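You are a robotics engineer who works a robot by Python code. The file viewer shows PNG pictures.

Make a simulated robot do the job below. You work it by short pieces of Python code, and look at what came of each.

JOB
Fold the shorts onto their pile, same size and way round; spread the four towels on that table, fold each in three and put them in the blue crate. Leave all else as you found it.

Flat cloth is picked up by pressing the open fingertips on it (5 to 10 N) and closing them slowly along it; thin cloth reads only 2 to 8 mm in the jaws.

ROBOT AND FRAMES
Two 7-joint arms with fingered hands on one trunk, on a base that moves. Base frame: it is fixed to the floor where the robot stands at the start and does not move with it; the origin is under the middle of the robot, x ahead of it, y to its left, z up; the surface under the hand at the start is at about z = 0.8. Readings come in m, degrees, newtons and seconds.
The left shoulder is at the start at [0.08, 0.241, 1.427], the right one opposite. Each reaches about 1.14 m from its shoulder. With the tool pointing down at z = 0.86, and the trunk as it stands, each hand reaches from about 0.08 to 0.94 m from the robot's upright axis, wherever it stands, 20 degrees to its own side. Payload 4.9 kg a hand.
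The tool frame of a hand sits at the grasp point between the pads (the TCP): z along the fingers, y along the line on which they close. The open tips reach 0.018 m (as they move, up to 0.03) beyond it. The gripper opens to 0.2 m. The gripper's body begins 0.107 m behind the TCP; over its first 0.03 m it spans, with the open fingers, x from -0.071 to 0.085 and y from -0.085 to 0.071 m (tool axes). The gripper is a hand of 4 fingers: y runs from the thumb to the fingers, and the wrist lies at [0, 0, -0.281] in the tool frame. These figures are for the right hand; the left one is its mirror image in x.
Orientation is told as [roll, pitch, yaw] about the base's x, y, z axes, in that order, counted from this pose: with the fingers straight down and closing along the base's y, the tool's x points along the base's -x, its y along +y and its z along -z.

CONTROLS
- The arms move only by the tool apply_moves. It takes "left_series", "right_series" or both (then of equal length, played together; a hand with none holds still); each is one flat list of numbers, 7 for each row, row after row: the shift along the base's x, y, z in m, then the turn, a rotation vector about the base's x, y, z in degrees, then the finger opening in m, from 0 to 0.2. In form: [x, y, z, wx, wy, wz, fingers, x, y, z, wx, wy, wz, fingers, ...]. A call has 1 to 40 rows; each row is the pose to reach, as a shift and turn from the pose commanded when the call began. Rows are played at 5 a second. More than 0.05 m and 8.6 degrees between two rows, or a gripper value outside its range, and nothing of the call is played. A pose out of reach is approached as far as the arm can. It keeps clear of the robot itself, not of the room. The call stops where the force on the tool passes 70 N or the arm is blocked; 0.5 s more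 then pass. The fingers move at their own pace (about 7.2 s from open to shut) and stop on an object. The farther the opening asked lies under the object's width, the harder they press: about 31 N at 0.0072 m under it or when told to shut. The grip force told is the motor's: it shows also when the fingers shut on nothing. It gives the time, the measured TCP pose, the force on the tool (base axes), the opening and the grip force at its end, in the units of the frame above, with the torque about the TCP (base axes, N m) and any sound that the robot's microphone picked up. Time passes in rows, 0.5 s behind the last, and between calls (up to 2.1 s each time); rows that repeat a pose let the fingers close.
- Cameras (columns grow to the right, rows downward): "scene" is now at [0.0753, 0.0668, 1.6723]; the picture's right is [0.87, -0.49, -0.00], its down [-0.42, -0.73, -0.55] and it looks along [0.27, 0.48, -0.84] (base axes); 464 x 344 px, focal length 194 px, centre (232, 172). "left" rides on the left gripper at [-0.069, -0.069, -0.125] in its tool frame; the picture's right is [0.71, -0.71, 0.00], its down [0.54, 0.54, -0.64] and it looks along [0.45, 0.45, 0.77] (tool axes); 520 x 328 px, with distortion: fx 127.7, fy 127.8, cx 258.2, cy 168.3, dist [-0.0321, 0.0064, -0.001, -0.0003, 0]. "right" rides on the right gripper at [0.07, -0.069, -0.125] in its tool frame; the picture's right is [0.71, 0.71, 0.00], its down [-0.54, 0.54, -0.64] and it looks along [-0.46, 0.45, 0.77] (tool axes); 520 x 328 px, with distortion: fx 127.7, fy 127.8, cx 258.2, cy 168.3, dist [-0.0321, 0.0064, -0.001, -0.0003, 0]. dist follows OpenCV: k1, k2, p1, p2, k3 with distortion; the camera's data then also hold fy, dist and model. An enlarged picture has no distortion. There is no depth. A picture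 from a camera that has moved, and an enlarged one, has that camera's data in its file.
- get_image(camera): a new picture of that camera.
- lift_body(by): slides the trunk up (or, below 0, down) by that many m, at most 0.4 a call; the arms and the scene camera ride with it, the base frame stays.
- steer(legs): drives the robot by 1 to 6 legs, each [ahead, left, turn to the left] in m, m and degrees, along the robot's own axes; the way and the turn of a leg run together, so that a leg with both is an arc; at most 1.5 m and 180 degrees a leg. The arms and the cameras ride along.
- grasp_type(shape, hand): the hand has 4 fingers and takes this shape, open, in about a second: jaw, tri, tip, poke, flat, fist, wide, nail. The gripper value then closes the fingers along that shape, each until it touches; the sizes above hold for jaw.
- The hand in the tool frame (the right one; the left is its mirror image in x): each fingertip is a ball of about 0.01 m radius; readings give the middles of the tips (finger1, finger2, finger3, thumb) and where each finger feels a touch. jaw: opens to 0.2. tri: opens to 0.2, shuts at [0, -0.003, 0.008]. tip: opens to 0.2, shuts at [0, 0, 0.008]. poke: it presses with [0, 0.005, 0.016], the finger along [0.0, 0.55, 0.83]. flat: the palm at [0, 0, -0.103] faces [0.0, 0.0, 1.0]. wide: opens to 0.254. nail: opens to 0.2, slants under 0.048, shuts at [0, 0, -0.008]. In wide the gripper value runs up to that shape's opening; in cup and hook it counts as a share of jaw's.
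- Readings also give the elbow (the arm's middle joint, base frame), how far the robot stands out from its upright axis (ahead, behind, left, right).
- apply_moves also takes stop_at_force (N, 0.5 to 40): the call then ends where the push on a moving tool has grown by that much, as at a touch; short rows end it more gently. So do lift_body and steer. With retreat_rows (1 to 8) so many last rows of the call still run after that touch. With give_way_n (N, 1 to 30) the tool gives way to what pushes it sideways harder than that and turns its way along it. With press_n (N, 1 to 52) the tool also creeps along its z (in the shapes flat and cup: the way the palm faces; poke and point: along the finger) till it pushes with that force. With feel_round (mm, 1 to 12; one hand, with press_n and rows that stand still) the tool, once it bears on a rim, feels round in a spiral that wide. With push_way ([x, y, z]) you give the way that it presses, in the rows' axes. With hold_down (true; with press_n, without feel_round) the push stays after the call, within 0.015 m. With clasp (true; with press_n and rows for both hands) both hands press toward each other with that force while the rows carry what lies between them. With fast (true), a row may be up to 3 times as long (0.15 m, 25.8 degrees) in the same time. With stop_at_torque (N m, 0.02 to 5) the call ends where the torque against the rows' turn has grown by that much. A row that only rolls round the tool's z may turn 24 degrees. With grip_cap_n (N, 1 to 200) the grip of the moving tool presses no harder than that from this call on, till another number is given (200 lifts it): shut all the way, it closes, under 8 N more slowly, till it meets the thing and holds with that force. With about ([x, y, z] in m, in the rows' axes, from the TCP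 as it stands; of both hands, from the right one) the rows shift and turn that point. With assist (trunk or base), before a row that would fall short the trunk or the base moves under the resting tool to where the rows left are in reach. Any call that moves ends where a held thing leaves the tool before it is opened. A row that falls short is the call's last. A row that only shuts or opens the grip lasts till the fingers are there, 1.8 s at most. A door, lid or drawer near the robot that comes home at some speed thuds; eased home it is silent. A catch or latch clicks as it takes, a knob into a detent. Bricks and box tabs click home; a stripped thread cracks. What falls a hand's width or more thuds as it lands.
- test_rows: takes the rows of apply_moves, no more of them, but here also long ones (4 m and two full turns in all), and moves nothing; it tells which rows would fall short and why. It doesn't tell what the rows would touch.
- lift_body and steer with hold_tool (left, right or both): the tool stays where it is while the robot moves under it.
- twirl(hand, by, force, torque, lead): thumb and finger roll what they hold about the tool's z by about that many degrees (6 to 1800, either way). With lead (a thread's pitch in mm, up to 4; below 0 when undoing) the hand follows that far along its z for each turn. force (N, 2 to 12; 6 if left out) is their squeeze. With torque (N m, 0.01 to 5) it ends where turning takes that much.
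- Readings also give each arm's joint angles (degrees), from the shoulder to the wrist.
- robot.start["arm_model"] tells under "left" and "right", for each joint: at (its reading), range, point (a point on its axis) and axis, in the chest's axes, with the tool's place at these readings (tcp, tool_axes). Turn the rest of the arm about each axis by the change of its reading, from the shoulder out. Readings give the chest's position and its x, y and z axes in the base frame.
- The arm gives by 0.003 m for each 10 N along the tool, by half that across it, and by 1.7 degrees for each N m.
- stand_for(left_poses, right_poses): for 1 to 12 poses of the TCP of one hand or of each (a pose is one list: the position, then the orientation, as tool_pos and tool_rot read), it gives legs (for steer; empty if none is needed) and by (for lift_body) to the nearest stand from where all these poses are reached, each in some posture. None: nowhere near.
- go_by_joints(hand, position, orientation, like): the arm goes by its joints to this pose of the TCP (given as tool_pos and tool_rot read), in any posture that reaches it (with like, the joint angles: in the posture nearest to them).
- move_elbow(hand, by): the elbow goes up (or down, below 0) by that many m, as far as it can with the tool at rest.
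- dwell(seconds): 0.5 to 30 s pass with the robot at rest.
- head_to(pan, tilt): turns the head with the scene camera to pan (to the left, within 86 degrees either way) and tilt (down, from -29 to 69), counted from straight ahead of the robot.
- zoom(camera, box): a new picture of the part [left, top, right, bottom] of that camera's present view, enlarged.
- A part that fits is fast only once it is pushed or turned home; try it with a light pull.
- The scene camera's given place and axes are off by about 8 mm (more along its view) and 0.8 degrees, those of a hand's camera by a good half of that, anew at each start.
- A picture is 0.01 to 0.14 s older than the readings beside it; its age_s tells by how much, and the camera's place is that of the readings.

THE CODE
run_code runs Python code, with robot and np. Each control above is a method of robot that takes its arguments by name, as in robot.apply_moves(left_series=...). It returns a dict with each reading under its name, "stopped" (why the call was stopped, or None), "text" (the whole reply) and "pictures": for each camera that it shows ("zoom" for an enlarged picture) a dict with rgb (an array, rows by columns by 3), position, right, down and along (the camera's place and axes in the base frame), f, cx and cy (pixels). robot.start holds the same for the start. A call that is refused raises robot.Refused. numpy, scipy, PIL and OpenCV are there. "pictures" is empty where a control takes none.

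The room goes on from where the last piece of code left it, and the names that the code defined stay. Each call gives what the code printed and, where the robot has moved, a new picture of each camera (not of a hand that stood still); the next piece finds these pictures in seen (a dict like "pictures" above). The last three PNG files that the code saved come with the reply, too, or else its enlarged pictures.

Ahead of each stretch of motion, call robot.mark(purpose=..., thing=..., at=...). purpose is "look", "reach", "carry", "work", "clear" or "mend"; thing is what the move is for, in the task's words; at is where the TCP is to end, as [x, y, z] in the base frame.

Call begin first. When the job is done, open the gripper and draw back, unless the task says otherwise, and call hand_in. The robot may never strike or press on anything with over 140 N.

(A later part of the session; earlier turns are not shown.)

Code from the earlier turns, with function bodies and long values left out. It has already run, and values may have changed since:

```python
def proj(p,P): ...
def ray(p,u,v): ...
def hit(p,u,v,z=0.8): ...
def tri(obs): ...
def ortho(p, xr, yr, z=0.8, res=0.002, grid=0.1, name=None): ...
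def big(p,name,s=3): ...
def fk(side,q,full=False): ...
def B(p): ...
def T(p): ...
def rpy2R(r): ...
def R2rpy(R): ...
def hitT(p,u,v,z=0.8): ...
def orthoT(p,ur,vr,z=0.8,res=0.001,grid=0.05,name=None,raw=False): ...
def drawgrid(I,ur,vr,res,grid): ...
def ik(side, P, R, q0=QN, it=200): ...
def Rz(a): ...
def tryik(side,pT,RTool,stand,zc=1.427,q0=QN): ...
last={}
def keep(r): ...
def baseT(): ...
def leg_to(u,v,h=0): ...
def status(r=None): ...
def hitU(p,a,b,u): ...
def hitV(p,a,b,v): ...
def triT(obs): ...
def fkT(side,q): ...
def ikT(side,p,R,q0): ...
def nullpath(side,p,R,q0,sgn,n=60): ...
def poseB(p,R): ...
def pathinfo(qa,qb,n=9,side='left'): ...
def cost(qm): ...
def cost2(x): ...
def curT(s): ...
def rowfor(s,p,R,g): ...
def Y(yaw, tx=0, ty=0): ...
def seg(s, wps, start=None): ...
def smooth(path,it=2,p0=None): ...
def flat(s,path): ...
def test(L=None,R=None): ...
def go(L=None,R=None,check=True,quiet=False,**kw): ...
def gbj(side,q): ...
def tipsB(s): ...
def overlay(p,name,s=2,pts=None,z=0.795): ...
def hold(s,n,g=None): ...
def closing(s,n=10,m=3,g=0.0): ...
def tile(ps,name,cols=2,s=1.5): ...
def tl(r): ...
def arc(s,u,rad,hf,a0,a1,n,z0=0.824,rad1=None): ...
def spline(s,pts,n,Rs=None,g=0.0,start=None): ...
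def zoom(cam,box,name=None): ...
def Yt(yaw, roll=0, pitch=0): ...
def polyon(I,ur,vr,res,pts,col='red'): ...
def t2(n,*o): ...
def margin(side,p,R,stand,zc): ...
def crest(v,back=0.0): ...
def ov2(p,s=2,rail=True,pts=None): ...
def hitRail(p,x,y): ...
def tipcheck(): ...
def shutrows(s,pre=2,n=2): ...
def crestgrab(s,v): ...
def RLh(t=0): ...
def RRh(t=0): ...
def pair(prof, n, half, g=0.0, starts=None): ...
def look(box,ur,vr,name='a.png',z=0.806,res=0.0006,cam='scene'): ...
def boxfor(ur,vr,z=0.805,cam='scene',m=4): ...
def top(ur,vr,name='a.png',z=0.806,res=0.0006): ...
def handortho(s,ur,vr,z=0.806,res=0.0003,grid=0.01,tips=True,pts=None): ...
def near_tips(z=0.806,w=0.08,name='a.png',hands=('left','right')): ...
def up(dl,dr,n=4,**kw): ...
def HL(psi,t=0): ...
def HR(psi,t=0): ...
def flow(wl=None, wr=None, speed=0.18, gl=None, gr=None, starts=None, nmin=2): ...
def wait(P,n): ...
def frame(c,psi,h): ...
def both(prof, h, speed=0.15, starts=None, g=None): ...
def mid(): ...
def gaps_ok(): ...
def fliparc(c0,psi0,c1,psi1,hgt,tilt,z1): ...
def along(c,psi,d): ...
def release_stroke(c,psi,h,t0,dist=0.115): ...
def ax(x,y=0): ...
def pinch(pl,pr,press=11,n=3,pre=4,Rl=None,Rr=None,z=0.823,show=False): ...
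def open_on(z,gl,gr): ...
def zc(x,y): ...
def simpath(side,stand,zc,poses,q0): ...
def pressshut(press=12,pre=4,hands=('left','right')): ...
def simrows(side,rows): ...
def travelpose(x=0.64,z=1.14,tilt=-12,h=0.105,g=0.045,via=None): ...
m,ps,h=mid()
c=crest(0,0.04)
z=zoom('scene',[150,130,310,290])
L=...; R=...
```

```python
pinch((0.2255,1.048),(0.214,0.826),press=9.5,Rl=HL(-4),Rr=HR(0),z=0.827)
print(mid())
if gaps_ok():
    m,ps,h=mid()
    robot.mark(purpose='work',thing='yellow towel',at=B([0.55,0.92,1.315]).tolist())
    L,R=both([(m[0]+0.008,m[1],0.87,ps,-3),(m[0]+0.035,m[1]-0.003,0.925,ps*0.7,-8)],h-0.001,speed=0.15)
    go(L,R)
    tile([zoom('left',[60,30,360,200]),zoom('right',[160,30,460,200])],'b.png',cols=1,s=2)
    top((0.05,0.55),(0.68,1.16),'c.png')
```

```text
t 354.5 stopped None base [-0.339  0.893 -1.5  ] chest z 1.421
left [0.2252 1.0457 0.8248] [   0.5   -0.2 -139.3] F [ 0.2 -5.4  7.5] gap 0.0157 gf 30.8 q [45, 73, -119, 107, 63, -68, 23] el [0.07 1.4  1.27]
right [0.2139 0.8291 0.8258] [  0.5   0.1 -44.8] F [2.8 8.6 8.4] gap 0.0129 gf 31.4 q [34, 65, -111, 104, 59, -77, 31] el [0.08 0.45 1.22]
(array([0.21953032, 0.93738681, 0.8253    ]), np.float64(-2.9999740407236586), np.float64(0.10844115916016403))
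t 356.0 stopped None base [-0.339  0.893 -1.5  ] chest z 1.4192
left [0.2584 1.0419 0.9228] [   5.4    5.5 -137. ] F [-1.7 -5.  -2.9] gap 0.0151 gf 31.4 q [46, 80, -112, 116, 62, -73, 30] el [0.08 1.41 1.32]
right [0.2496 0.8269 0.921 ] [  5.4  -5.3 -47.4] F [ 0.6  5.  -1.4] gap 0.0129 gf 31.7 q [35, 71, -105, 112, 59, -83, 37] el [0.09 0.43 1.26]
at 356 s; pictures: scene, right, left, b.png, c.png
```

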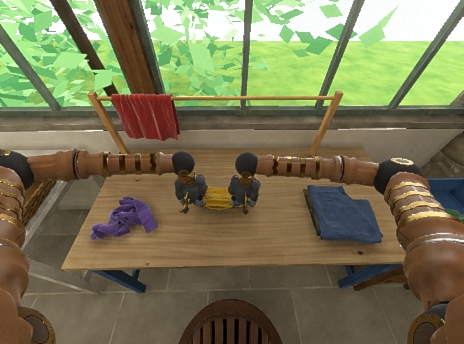

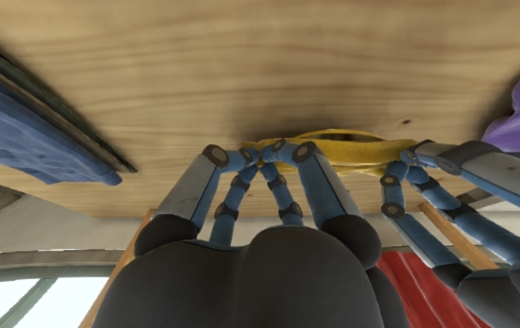

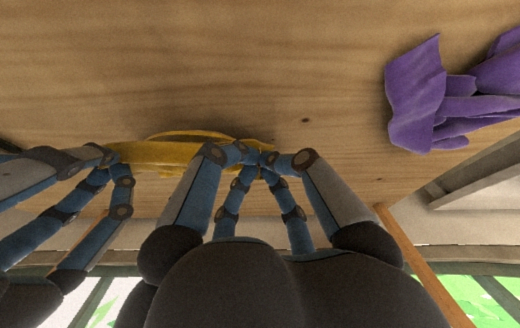

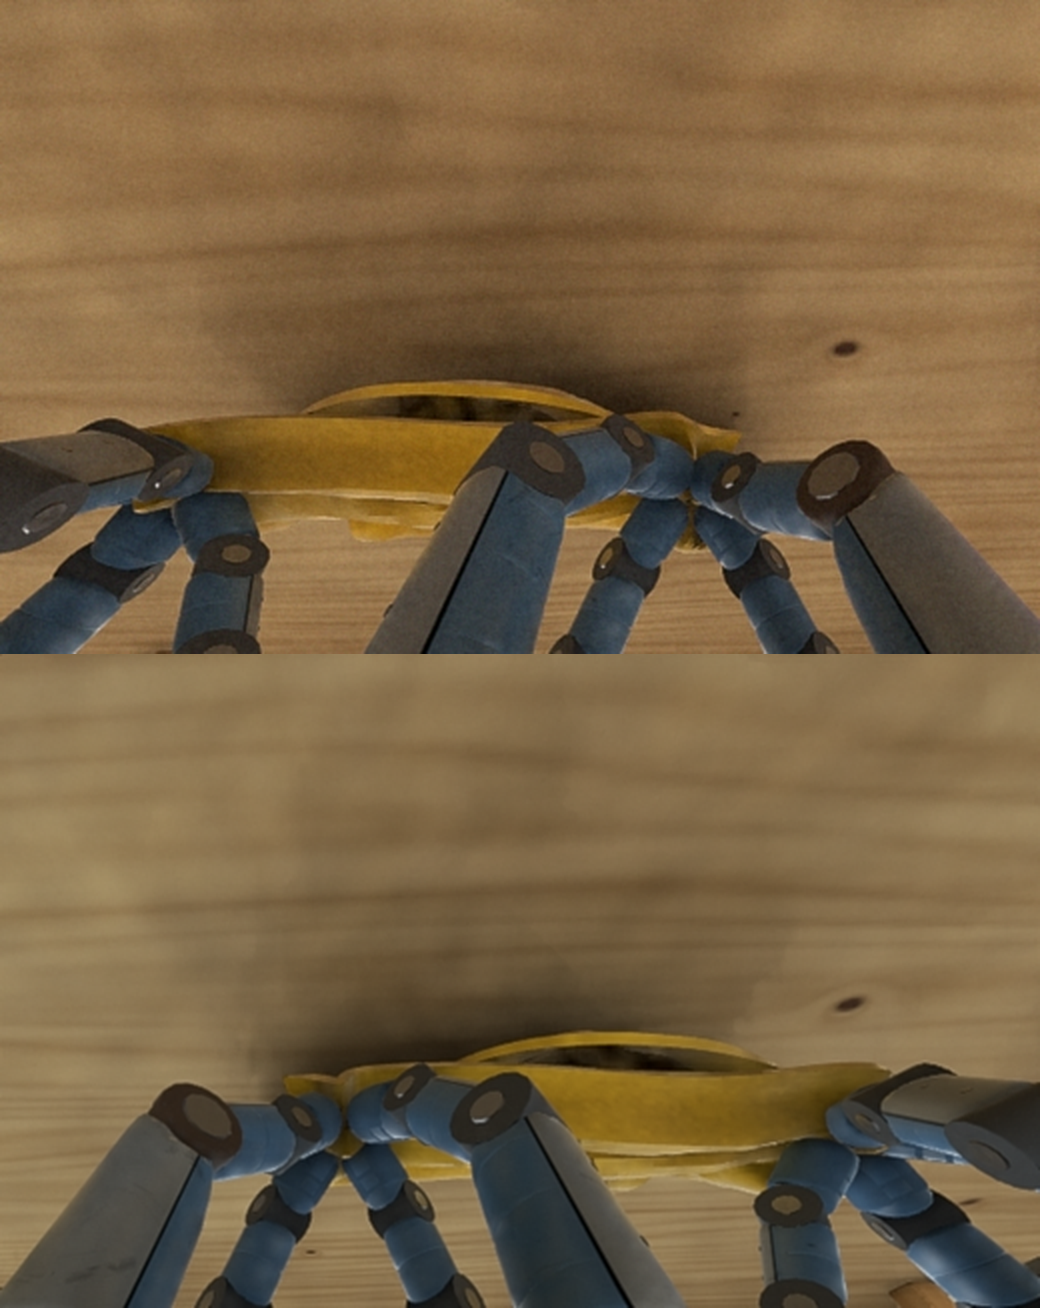

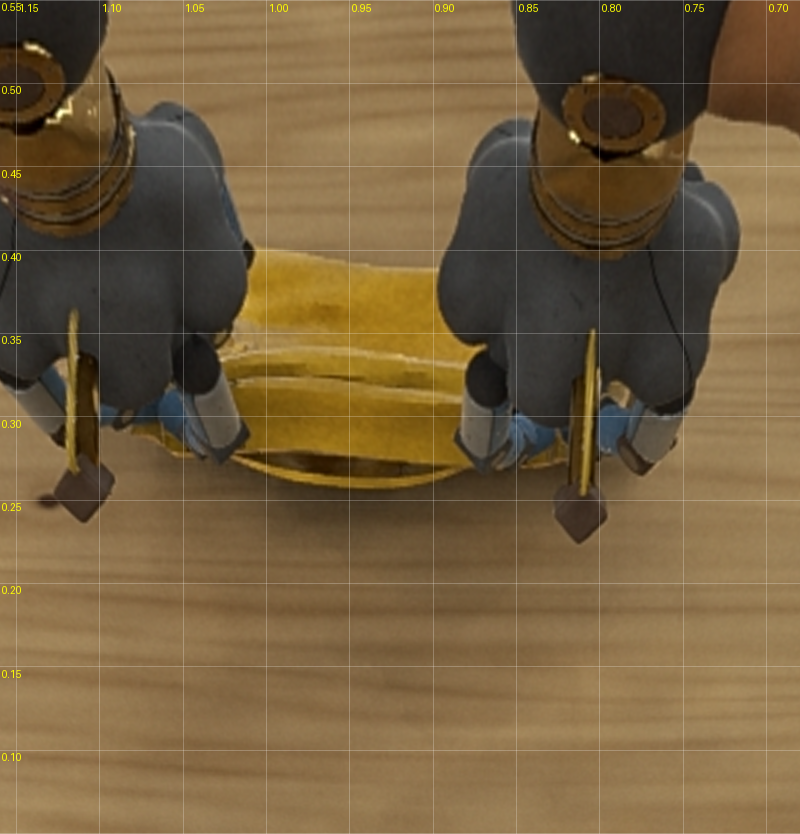

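```python
robot.mark(purpose='mend',thing='yellow towel',at=B([0.205,0.935,0.828]).tolist())
L,R=both([(0.222,0.936,0.865,-2.5,-2),(0.203,0.936,0.829,-3,0)],0.1075,speed=0.14)
L+=[(L[-1][0],L[-1][1],0.054)]; R+=[(R[-1][0],R[-1][1],0.054)]
go(L,R)
if min(last['left_finger_gap'],last['right_finger_gap'])<0.049: go(hold('left',2),hold('right',2))
L=seg('left',[(2,curT('left')[0]+[-0.002,0.002,0.028],None,0.054)]); R=seg('right',[(2,curT('right')[0]+[-0.002,-0.002,0.028],None,0.054)])
go(L,R)
near_tips(z=0.81,w=0.08,name='a.png')
tile([zoom('left',[60,60,360,200]),zoom('right',[160,60,460,200])],'b.png',cols=1,s=2)
```

```text
t 358.6 stopped None base [-0.339  0.893 -1.5  ] chest z 1.4199
left [0.2088 1.0456 0.829 ] [  -0.4    0.5 -137.6] F [-0.3  0.7  1.4] gap 0.054 gf 0.1 q [46, 73, -120, 110, 62, -70, 28] el [0.07 1.4  1.27]
right [0.1985 0.8263 0.8297] [ -0.1  -0.2 -48.1] F [ 2.7  2.2 -0.3] gap 0.0543 gf 0.1 q [36, 64, -111, 106, 58, -79, 36] el [0.07 0.44 1.21]
t 359.6 stopped None base [-0.339  0.893 -1.5  ] chest z 1.4199
left [0.2072 1.0475 0.8565] [  -0.4    0.4 -137.6] F [-0.2 -1.  -1.4] gap 0.054 gf 0.0 q [47, 75, -118, 113, 64, -72, 28] el [0.07 1.41 1.29]
right [0.1963 0.8238 0.8573] [ -0.1  -0.2 -48.1] F [ 1.1  1.5 -1.1] gap 0.0543 gf 0.1 q [36, 66, -110, 110, 60, -82, 37] el [0.07 0.43 1.22]
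at 360 s; pictures: scene, right, left, a.png, b.png
```

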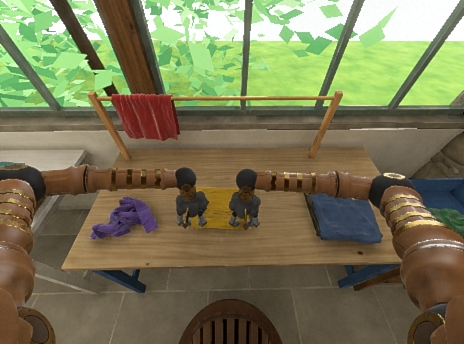

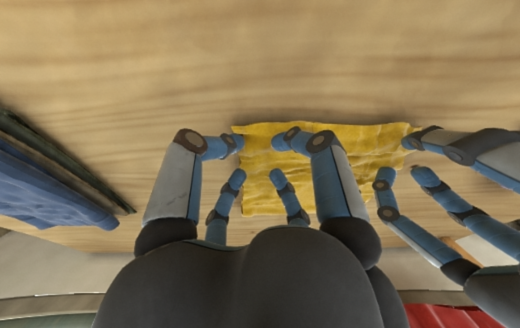

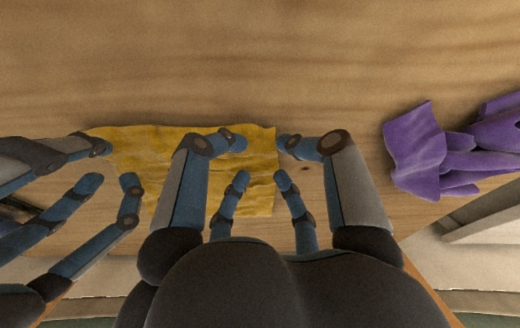

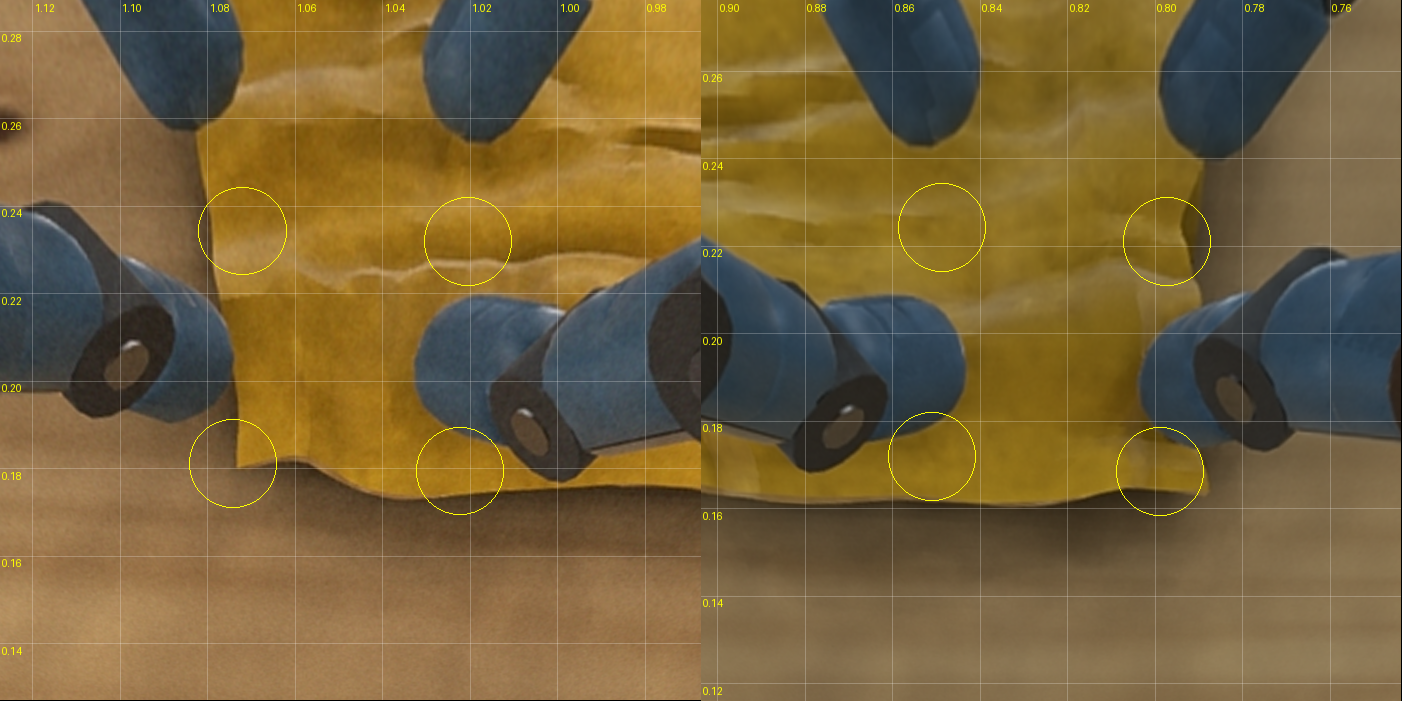

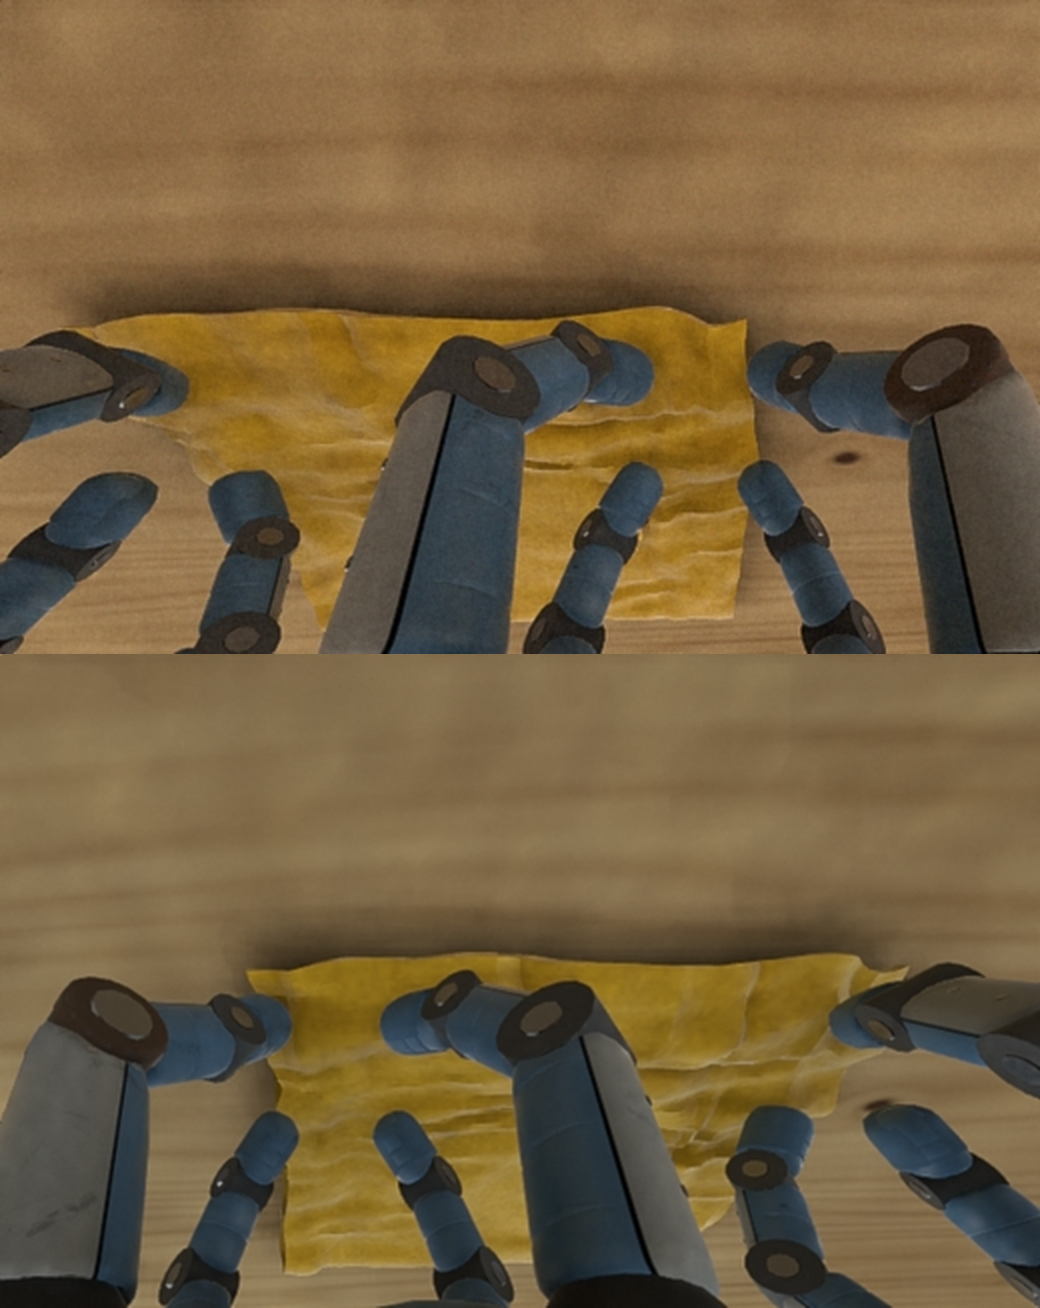

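```python
robot.mark(purpose='mend',thing='yellow towel',at=B([0.2,0.932,0.827]).tolist())
L=seg('left',[(1,(0.207,1.045,0.854),HL(0),0.036),(1,(0.2065,1.044,0.85),None,0.036),(1,(0.2065,1.044,0.846),None,0.036)]); R=seg('right',[(1,(0.194,0.821,0.854),HR(0),0.036),(1,(0.1925,0.819,0.85),None,0.036),(1,(0.1925,0.819,0.846),None,0.036)])
go(L,R)
near_tips(z=0.812,w=0.06,name='a.png')
pinch((0.2065,1.044),(0.1925,0.819),press=7,Rl=HL(0),Rr=HR(0),z=0.829,n=2,pre=3)
print(mid())
```

```text
t 361.4 stopped None base [-0.339  0.893 -1.5  ] chest z 1.4212
left [0.2073 1.0448 0.847 ] [-1.000e-01  0.000e+00 -1.353e+02] F [-1.  -0.9 -0.6] gap 0.0361 gf 0.0 q [47, 74, -118, 112, 63, -71, 30] el [0.07 1.41 1.28]
right [0.1927 0.8193 0.8466] [ -0.2  -0.2 -45. ] F [1.5 0.7 1.1] gap 0.0364 gf 0.1 q [37, 65, -111, 109, 59, -80, 33] el [0.07 0.43 1.22]
t 365.4 stopped None base [-0.339  0.893 -1.5  ] chest z 1.4209
left [0.2062 1.0416 0.8269] [ 5.000e-01  1.000e-01 -1.349e+02] F [ 0.1 -4.1  4.8] gap 0.0095 gf 30.6 q [46, 72, -119, 110, 61, -70, 30] el [0.06 1.4  1.26]
right [0.1916 0.8203 0.8253] [  0.2   0.4 -45.1] F [0.4 5.2 4.6] gap 0.0112 gf 31.4 q [37, 64, -113, 107, 58, -78, 33] el [0.07 0.43 1.21]
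(array([0.19889761, 0.9309437 , 0.8261    ]), np.float64(-3.778970090812477), np.float64(0.11085577341753565))
at 365 s; pictures: scene, right, left, a.png
```

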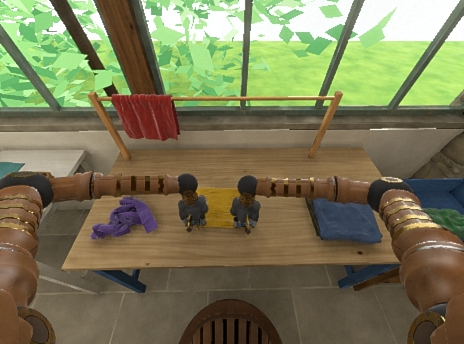

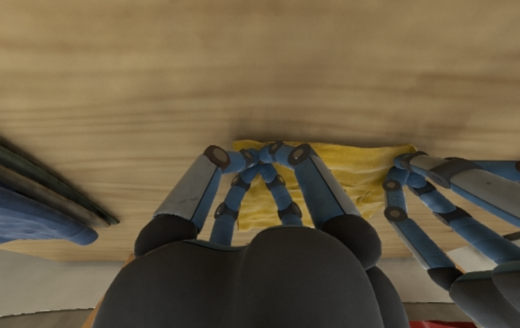

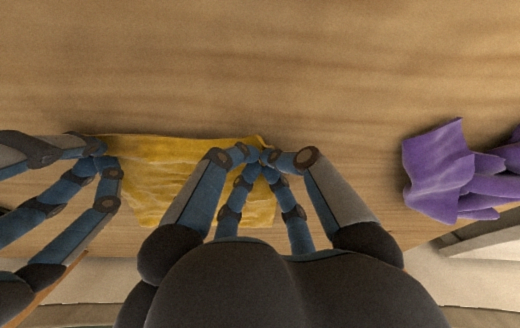

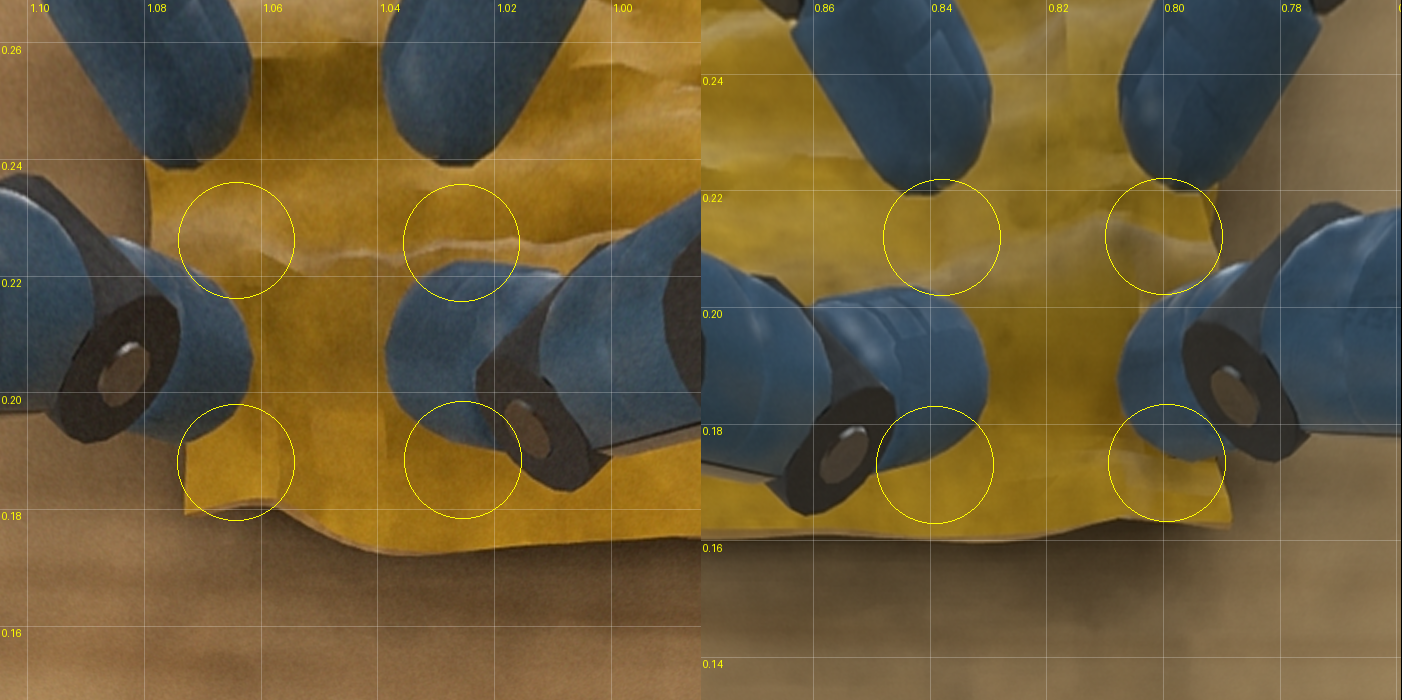

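```python
m,ps,h=mid()
robot.mark(purpose='work',thing='yellow towel',at=B([0.55,0.92,1.315]).tolist())
L,R=both([(m[0]+0.006,m[1],0.865,ps,-3),(m[0]+0.025,m[1]-0.002,0.905,ps*0.7,-6)],h-0.002,speed=0.15)
go(L,R)
tile([zoom('left',[60,30,360,200]),zoom('right',[160,30,460,200])],'b.png',cols=1,s=2)
```

```text
t 366.7 stopped None base [-0.339  0.893 -1.5  ] chest z 1.4195
left [0.2291 1.0387 0.9034] [   4.     3.7 -137.6] F [-0.7 -3.2 -1.4] gap 0.0095 gf 31.4 q [47, 78, -114, 117, 62, -73, 31] el [0.07 1.42 1.31]
right [0.2189 0.8196 0.904 ] [  3.9  -4.5 -48. ] F [-0.2  3.4 -3.2] gap 0.0109 gf 31.1 q [37, 69, -107, 114, 58, -83, 39] el [0.08 0.43 1.25]
at 367 s; pictures: scene, right, left, b.png
```

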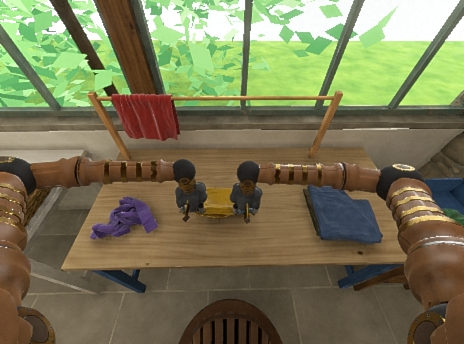

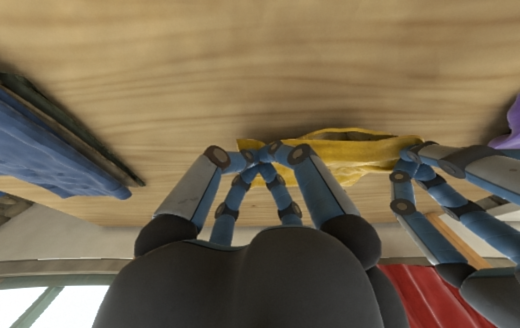

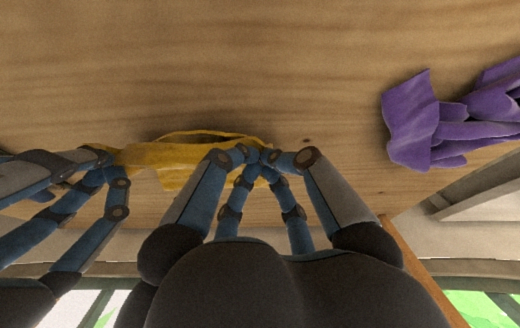

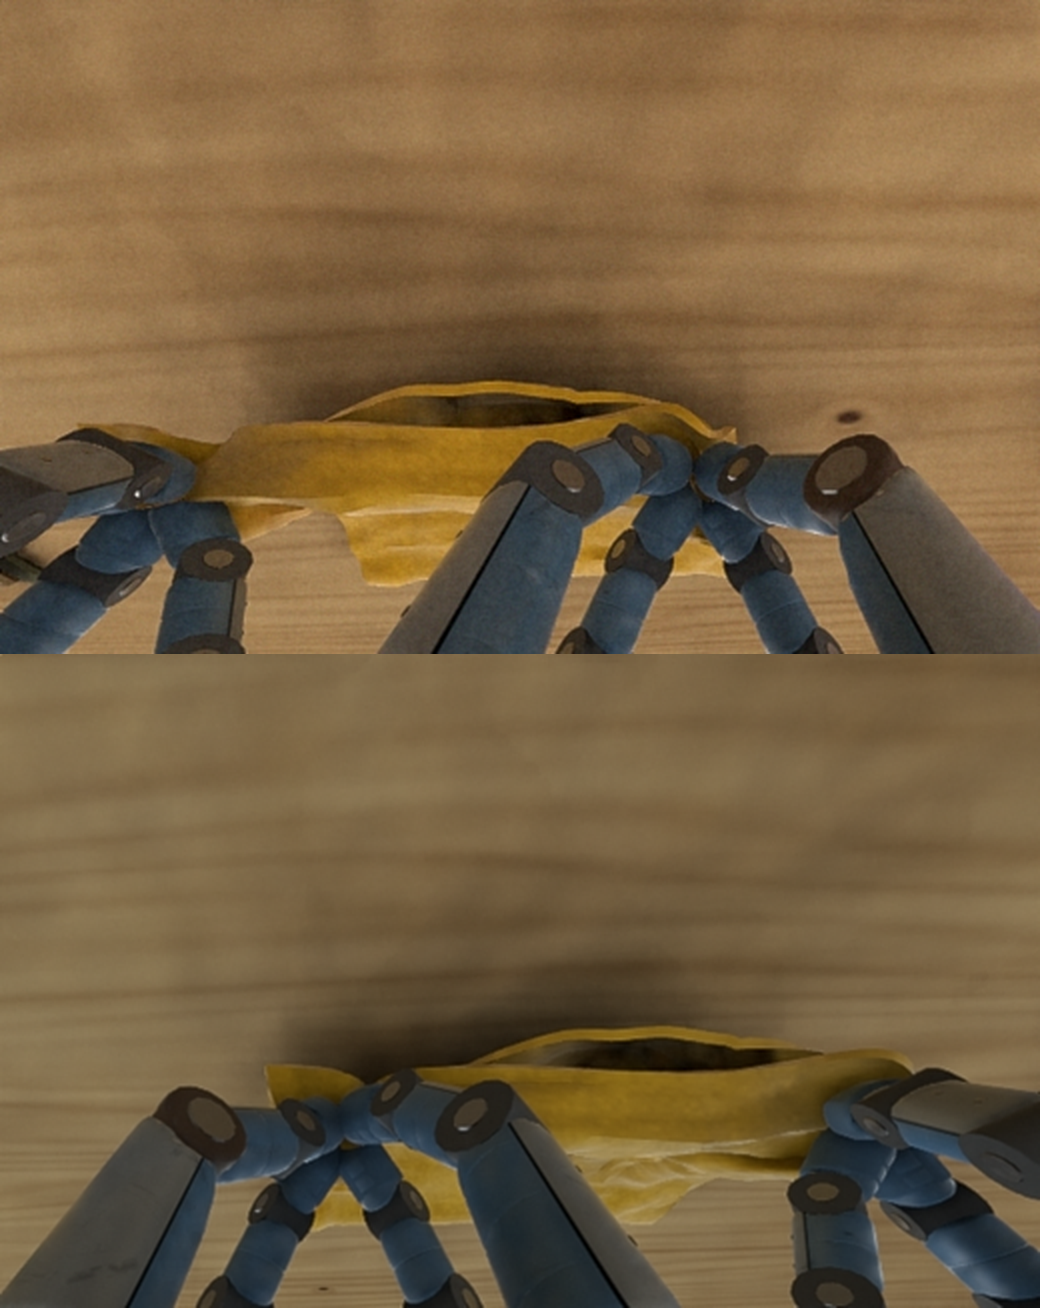

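```python
a1=zoom('left',[215,110,305,167]); a2=zoom('right',[215,110,305,167]); a3=zoom('left',[70,110,190,186]); a4=zoom('right',[330,110,450,186])
tile([a1,a2,a4,a3],'a.png',cols=2,s=1.4)
a5=zoom('scene',[170,185,270,230]); big(a5,'b.png',3)
```

```text
at 367 s; pictures: a.png, b.png
```

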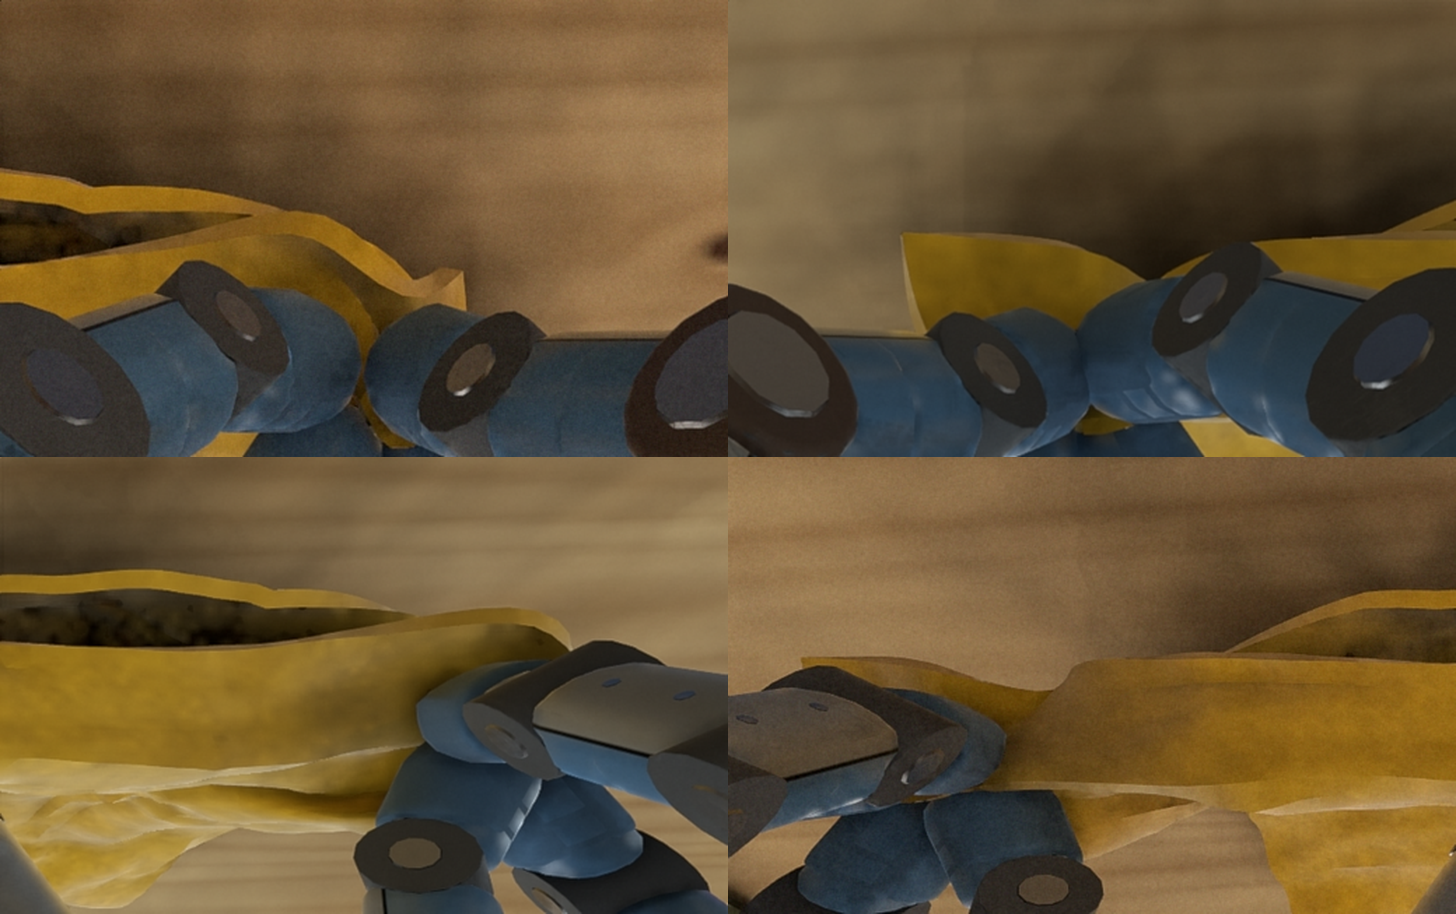

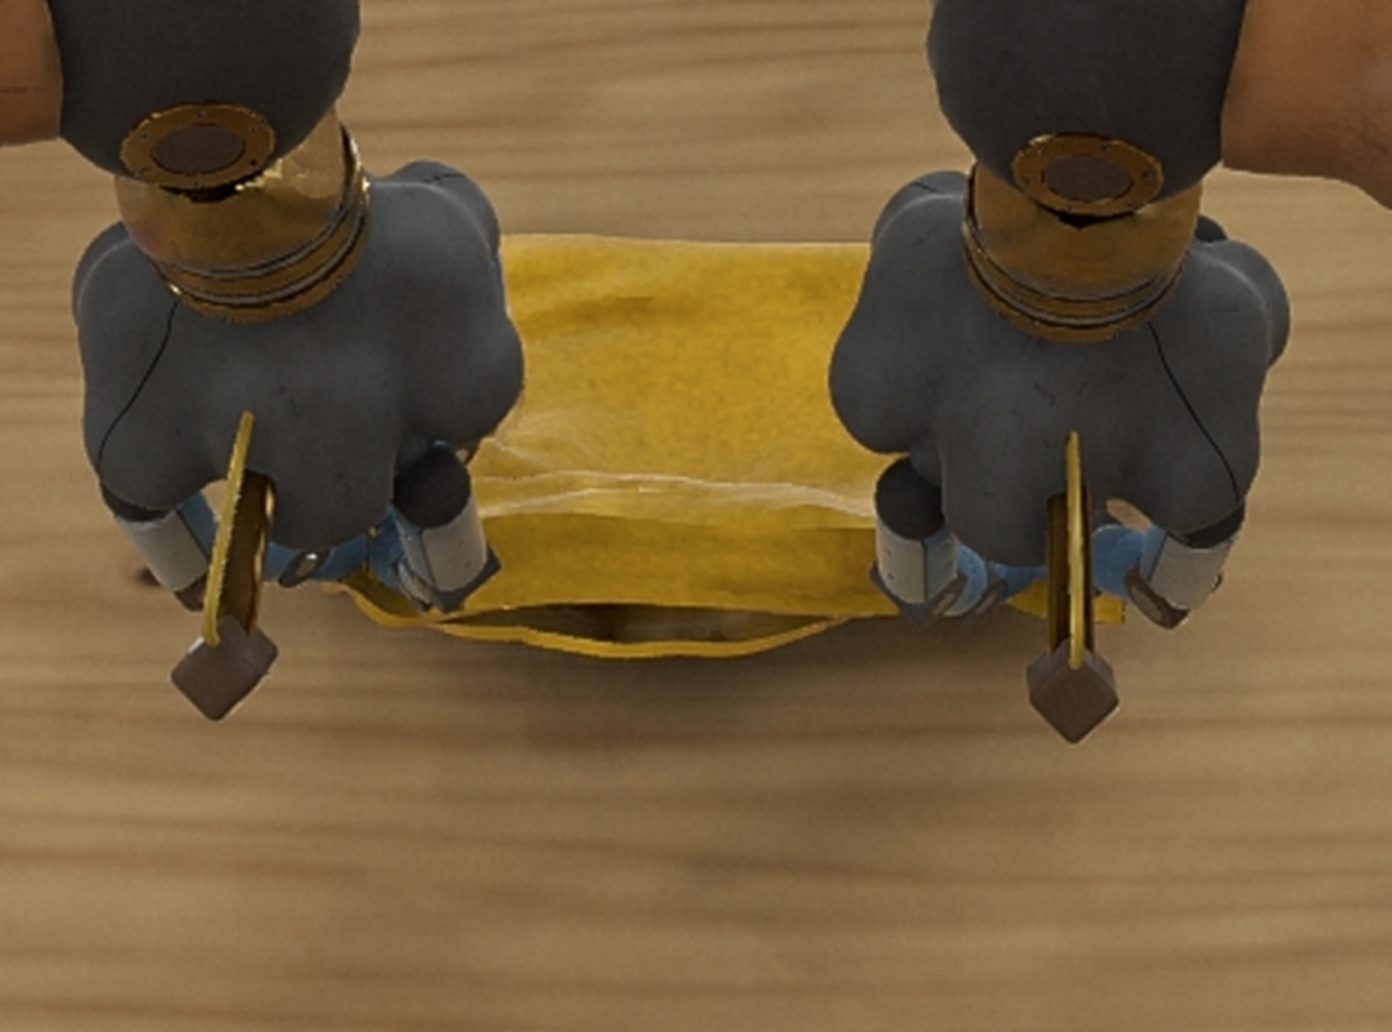

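```python
robot.mark(purpose='mend',thing='yellow towel',at=B([0.224,0.929,0.905]).tolist())
m,ps,h=mid()
L,R=both([(m[0],m[1],0.906,ps,-6)],h-0.005,speed=0.1)
L,R=wait((L,R),3)
go(L,R,grip_cap_n=1)
tile([zoom('left',[60,30,360,200]),zoom('right',[160,30,460,200])],'b.png',cols=1,s=2)
```

```text
t 368.4 stopped None base [-0.339  0.893 -1.5  ] chest z 1.4195
left [0.2284 1.0344 0.906 ] [   4.3    4.7 -137.6] F [-0.5  0.5 -1.2] gap 0.009 gf 1.8 q [46, 78, -114, 118, 60, -74, 32] el [0.08 1.41 1.31]
right [0.2197 0.8238 0.9056] [  4.5  -4.5 -47.6] F [ 0.5  0.7 -0.9] gap 0.0076 gf 1.1 q [37, 69, -107, 114, 57, -83, 39] el [0.08 0.43 1.25]
at 369 s; pictures: scene, right, left, b.png
```

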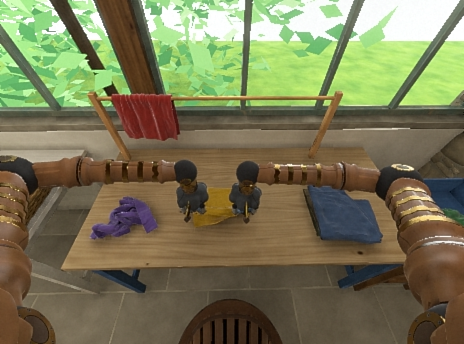

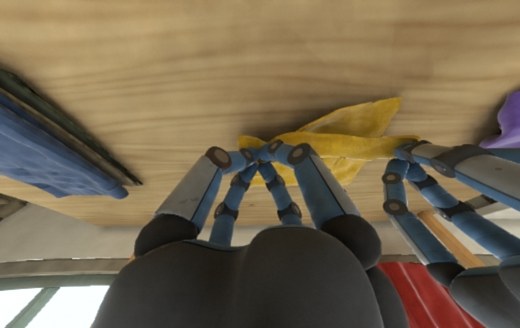

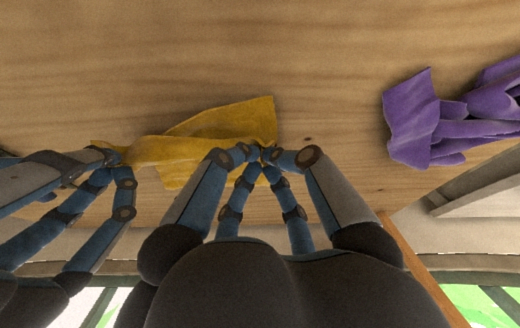

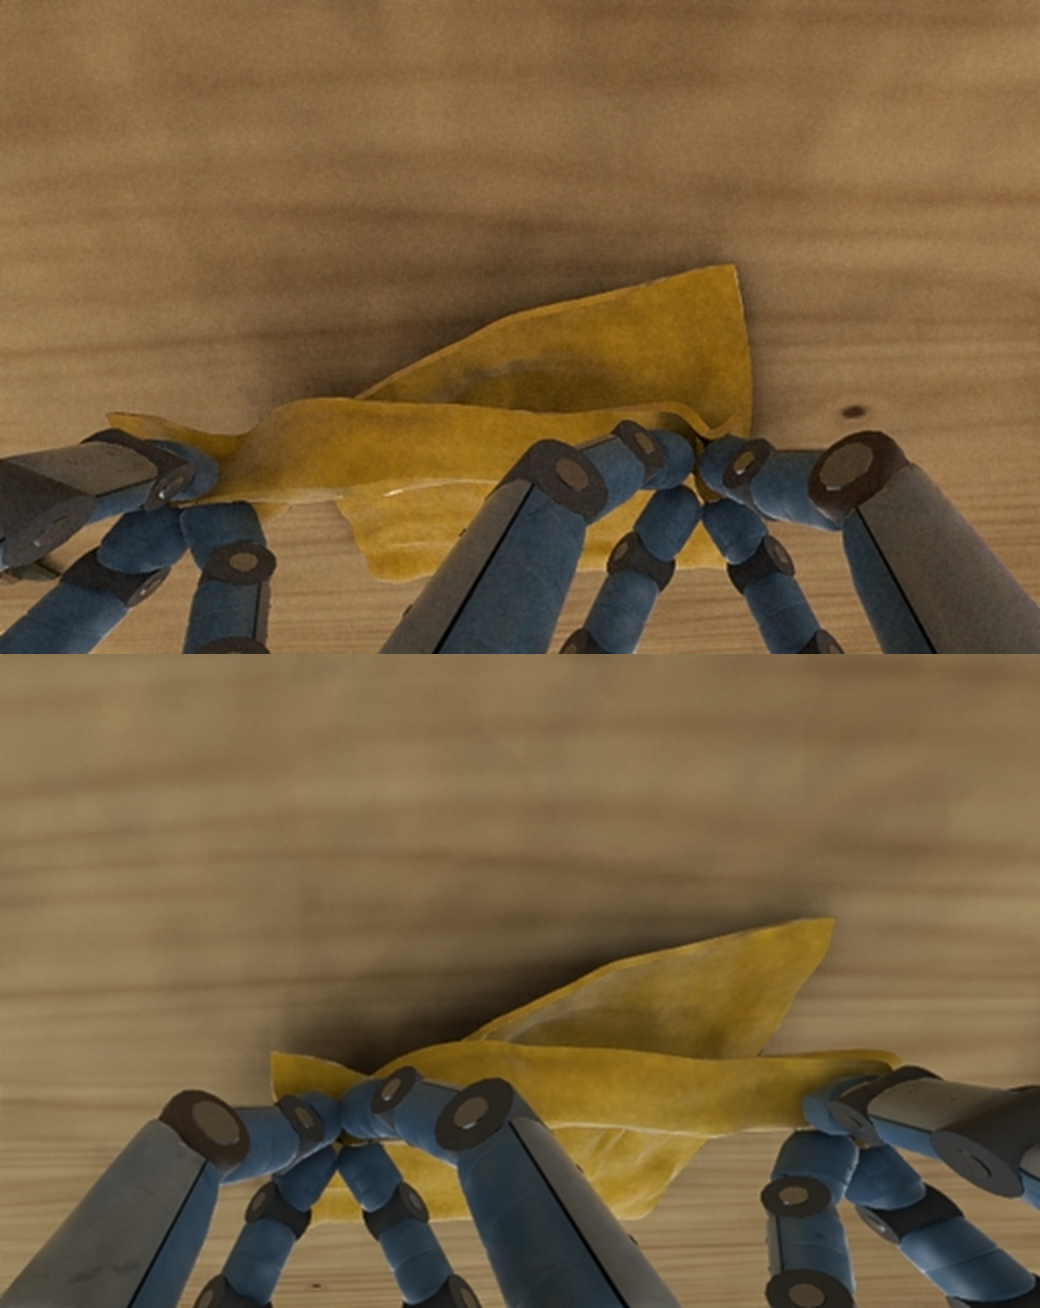

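```python
robot.mark(purpose='work',thing='yellow towel',at=B([0.55,0.92,1.315]).tolist())
L=seg('left',[(1,curT('left')[0]+[0.001,0,0.003],None,0)])
go(L,None,grip_cap_n=200,quiet=True)
m,ps,h=mid()
L,R=both([(0.255,0.928,0.985,-2,-12)],h,speed=0.15)
go(L,R)
tile([zoom('left',[60,30,360,200]),zoom('right',[160,30,460,200])],'b.png',cols=1,s=2)
```

```text
t 370.6 stopped None base [-0.339  0.893 -1.5  ] chest z 1.4206
left [0.259  1.0334 0.9856] [   8.4    8.5 -136.1] F [-1.6  0.8 -1.2] gap 0.0095 gf 30.9 q [47, 83, -108, 122, 62, -76, 35] el [0.08 1.42 1.36]
right [0.2511 0.8232 0.9852] [  8.6  -8.2 -47.7] F [ 1.7  1.3 -0.6] gap 0.0073 gf 0.6 q [36, 74, -102, 118, 59, -86, 40] el [0.1  0.42 1.29]
at 371 s; pictures: scene, right, left, b.png
```

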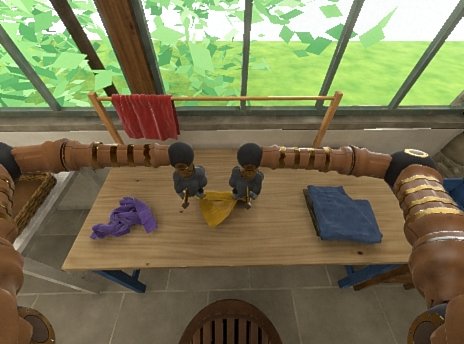

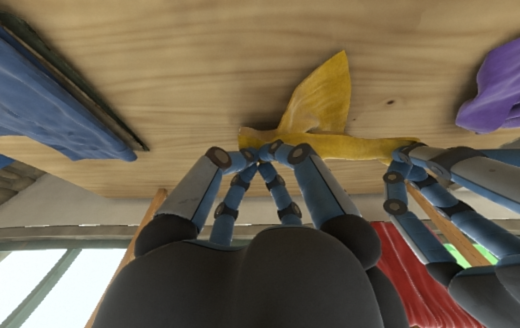

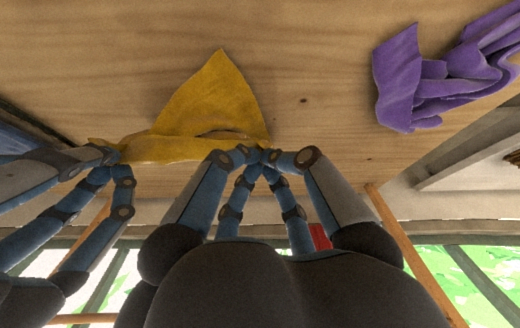

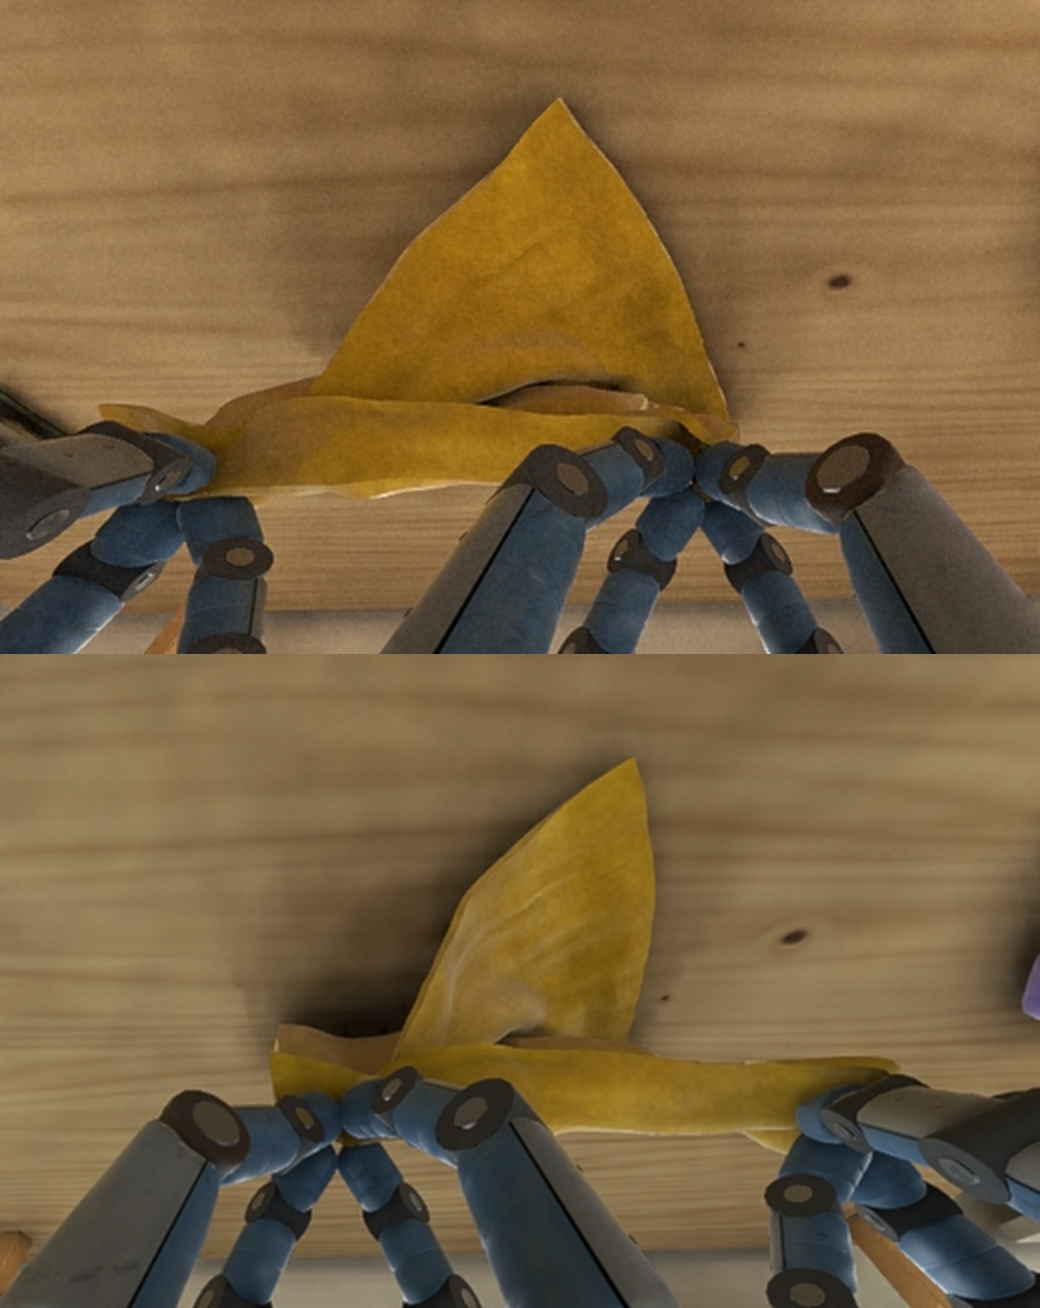

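```python
robot.mark(purpose='mend',thing='yellow towel',at=B([0.21,0.928,0.878]).tolist())
L,R=both([(0.21,0.928,0.878,-3,-3)],0.104,speed=0.15)
R+=[(R[-1][0],R[-1][1],0.0125),(R[-1][0],R[-1][1],0.0),(R[-1][0],R[-1][1],0.0)]
go(L,R)
tile([zoom('left',[60,30,360,200]),zoom('right',[160,30,460,200])],'b.png',cols=1,s=2)
```

```text
t 373.9 stopped None base [-0.339  0.893 -1.5  ] chest z 1.4198
left [0.215  1.0319 0.8781] [   2.1    2.2 -137.8] F [ 0.6  0.2 -0.2] gap 0.0095 gf 31.2 q [46, 76, -116, 115, 62, -73, 31] el [0.07 1.41 1.29]
right [0.2049 0.8234 0.8776] [  2.   -2.4 -47.9] F [0.9 1.9 2.4] gap 0.0 gf 0.8 q [36, 67, -109, 112, 58, -82, 38] el [0.08 0.43 1.23]
at 374 s; pictures: scene, right, left, b.png
```

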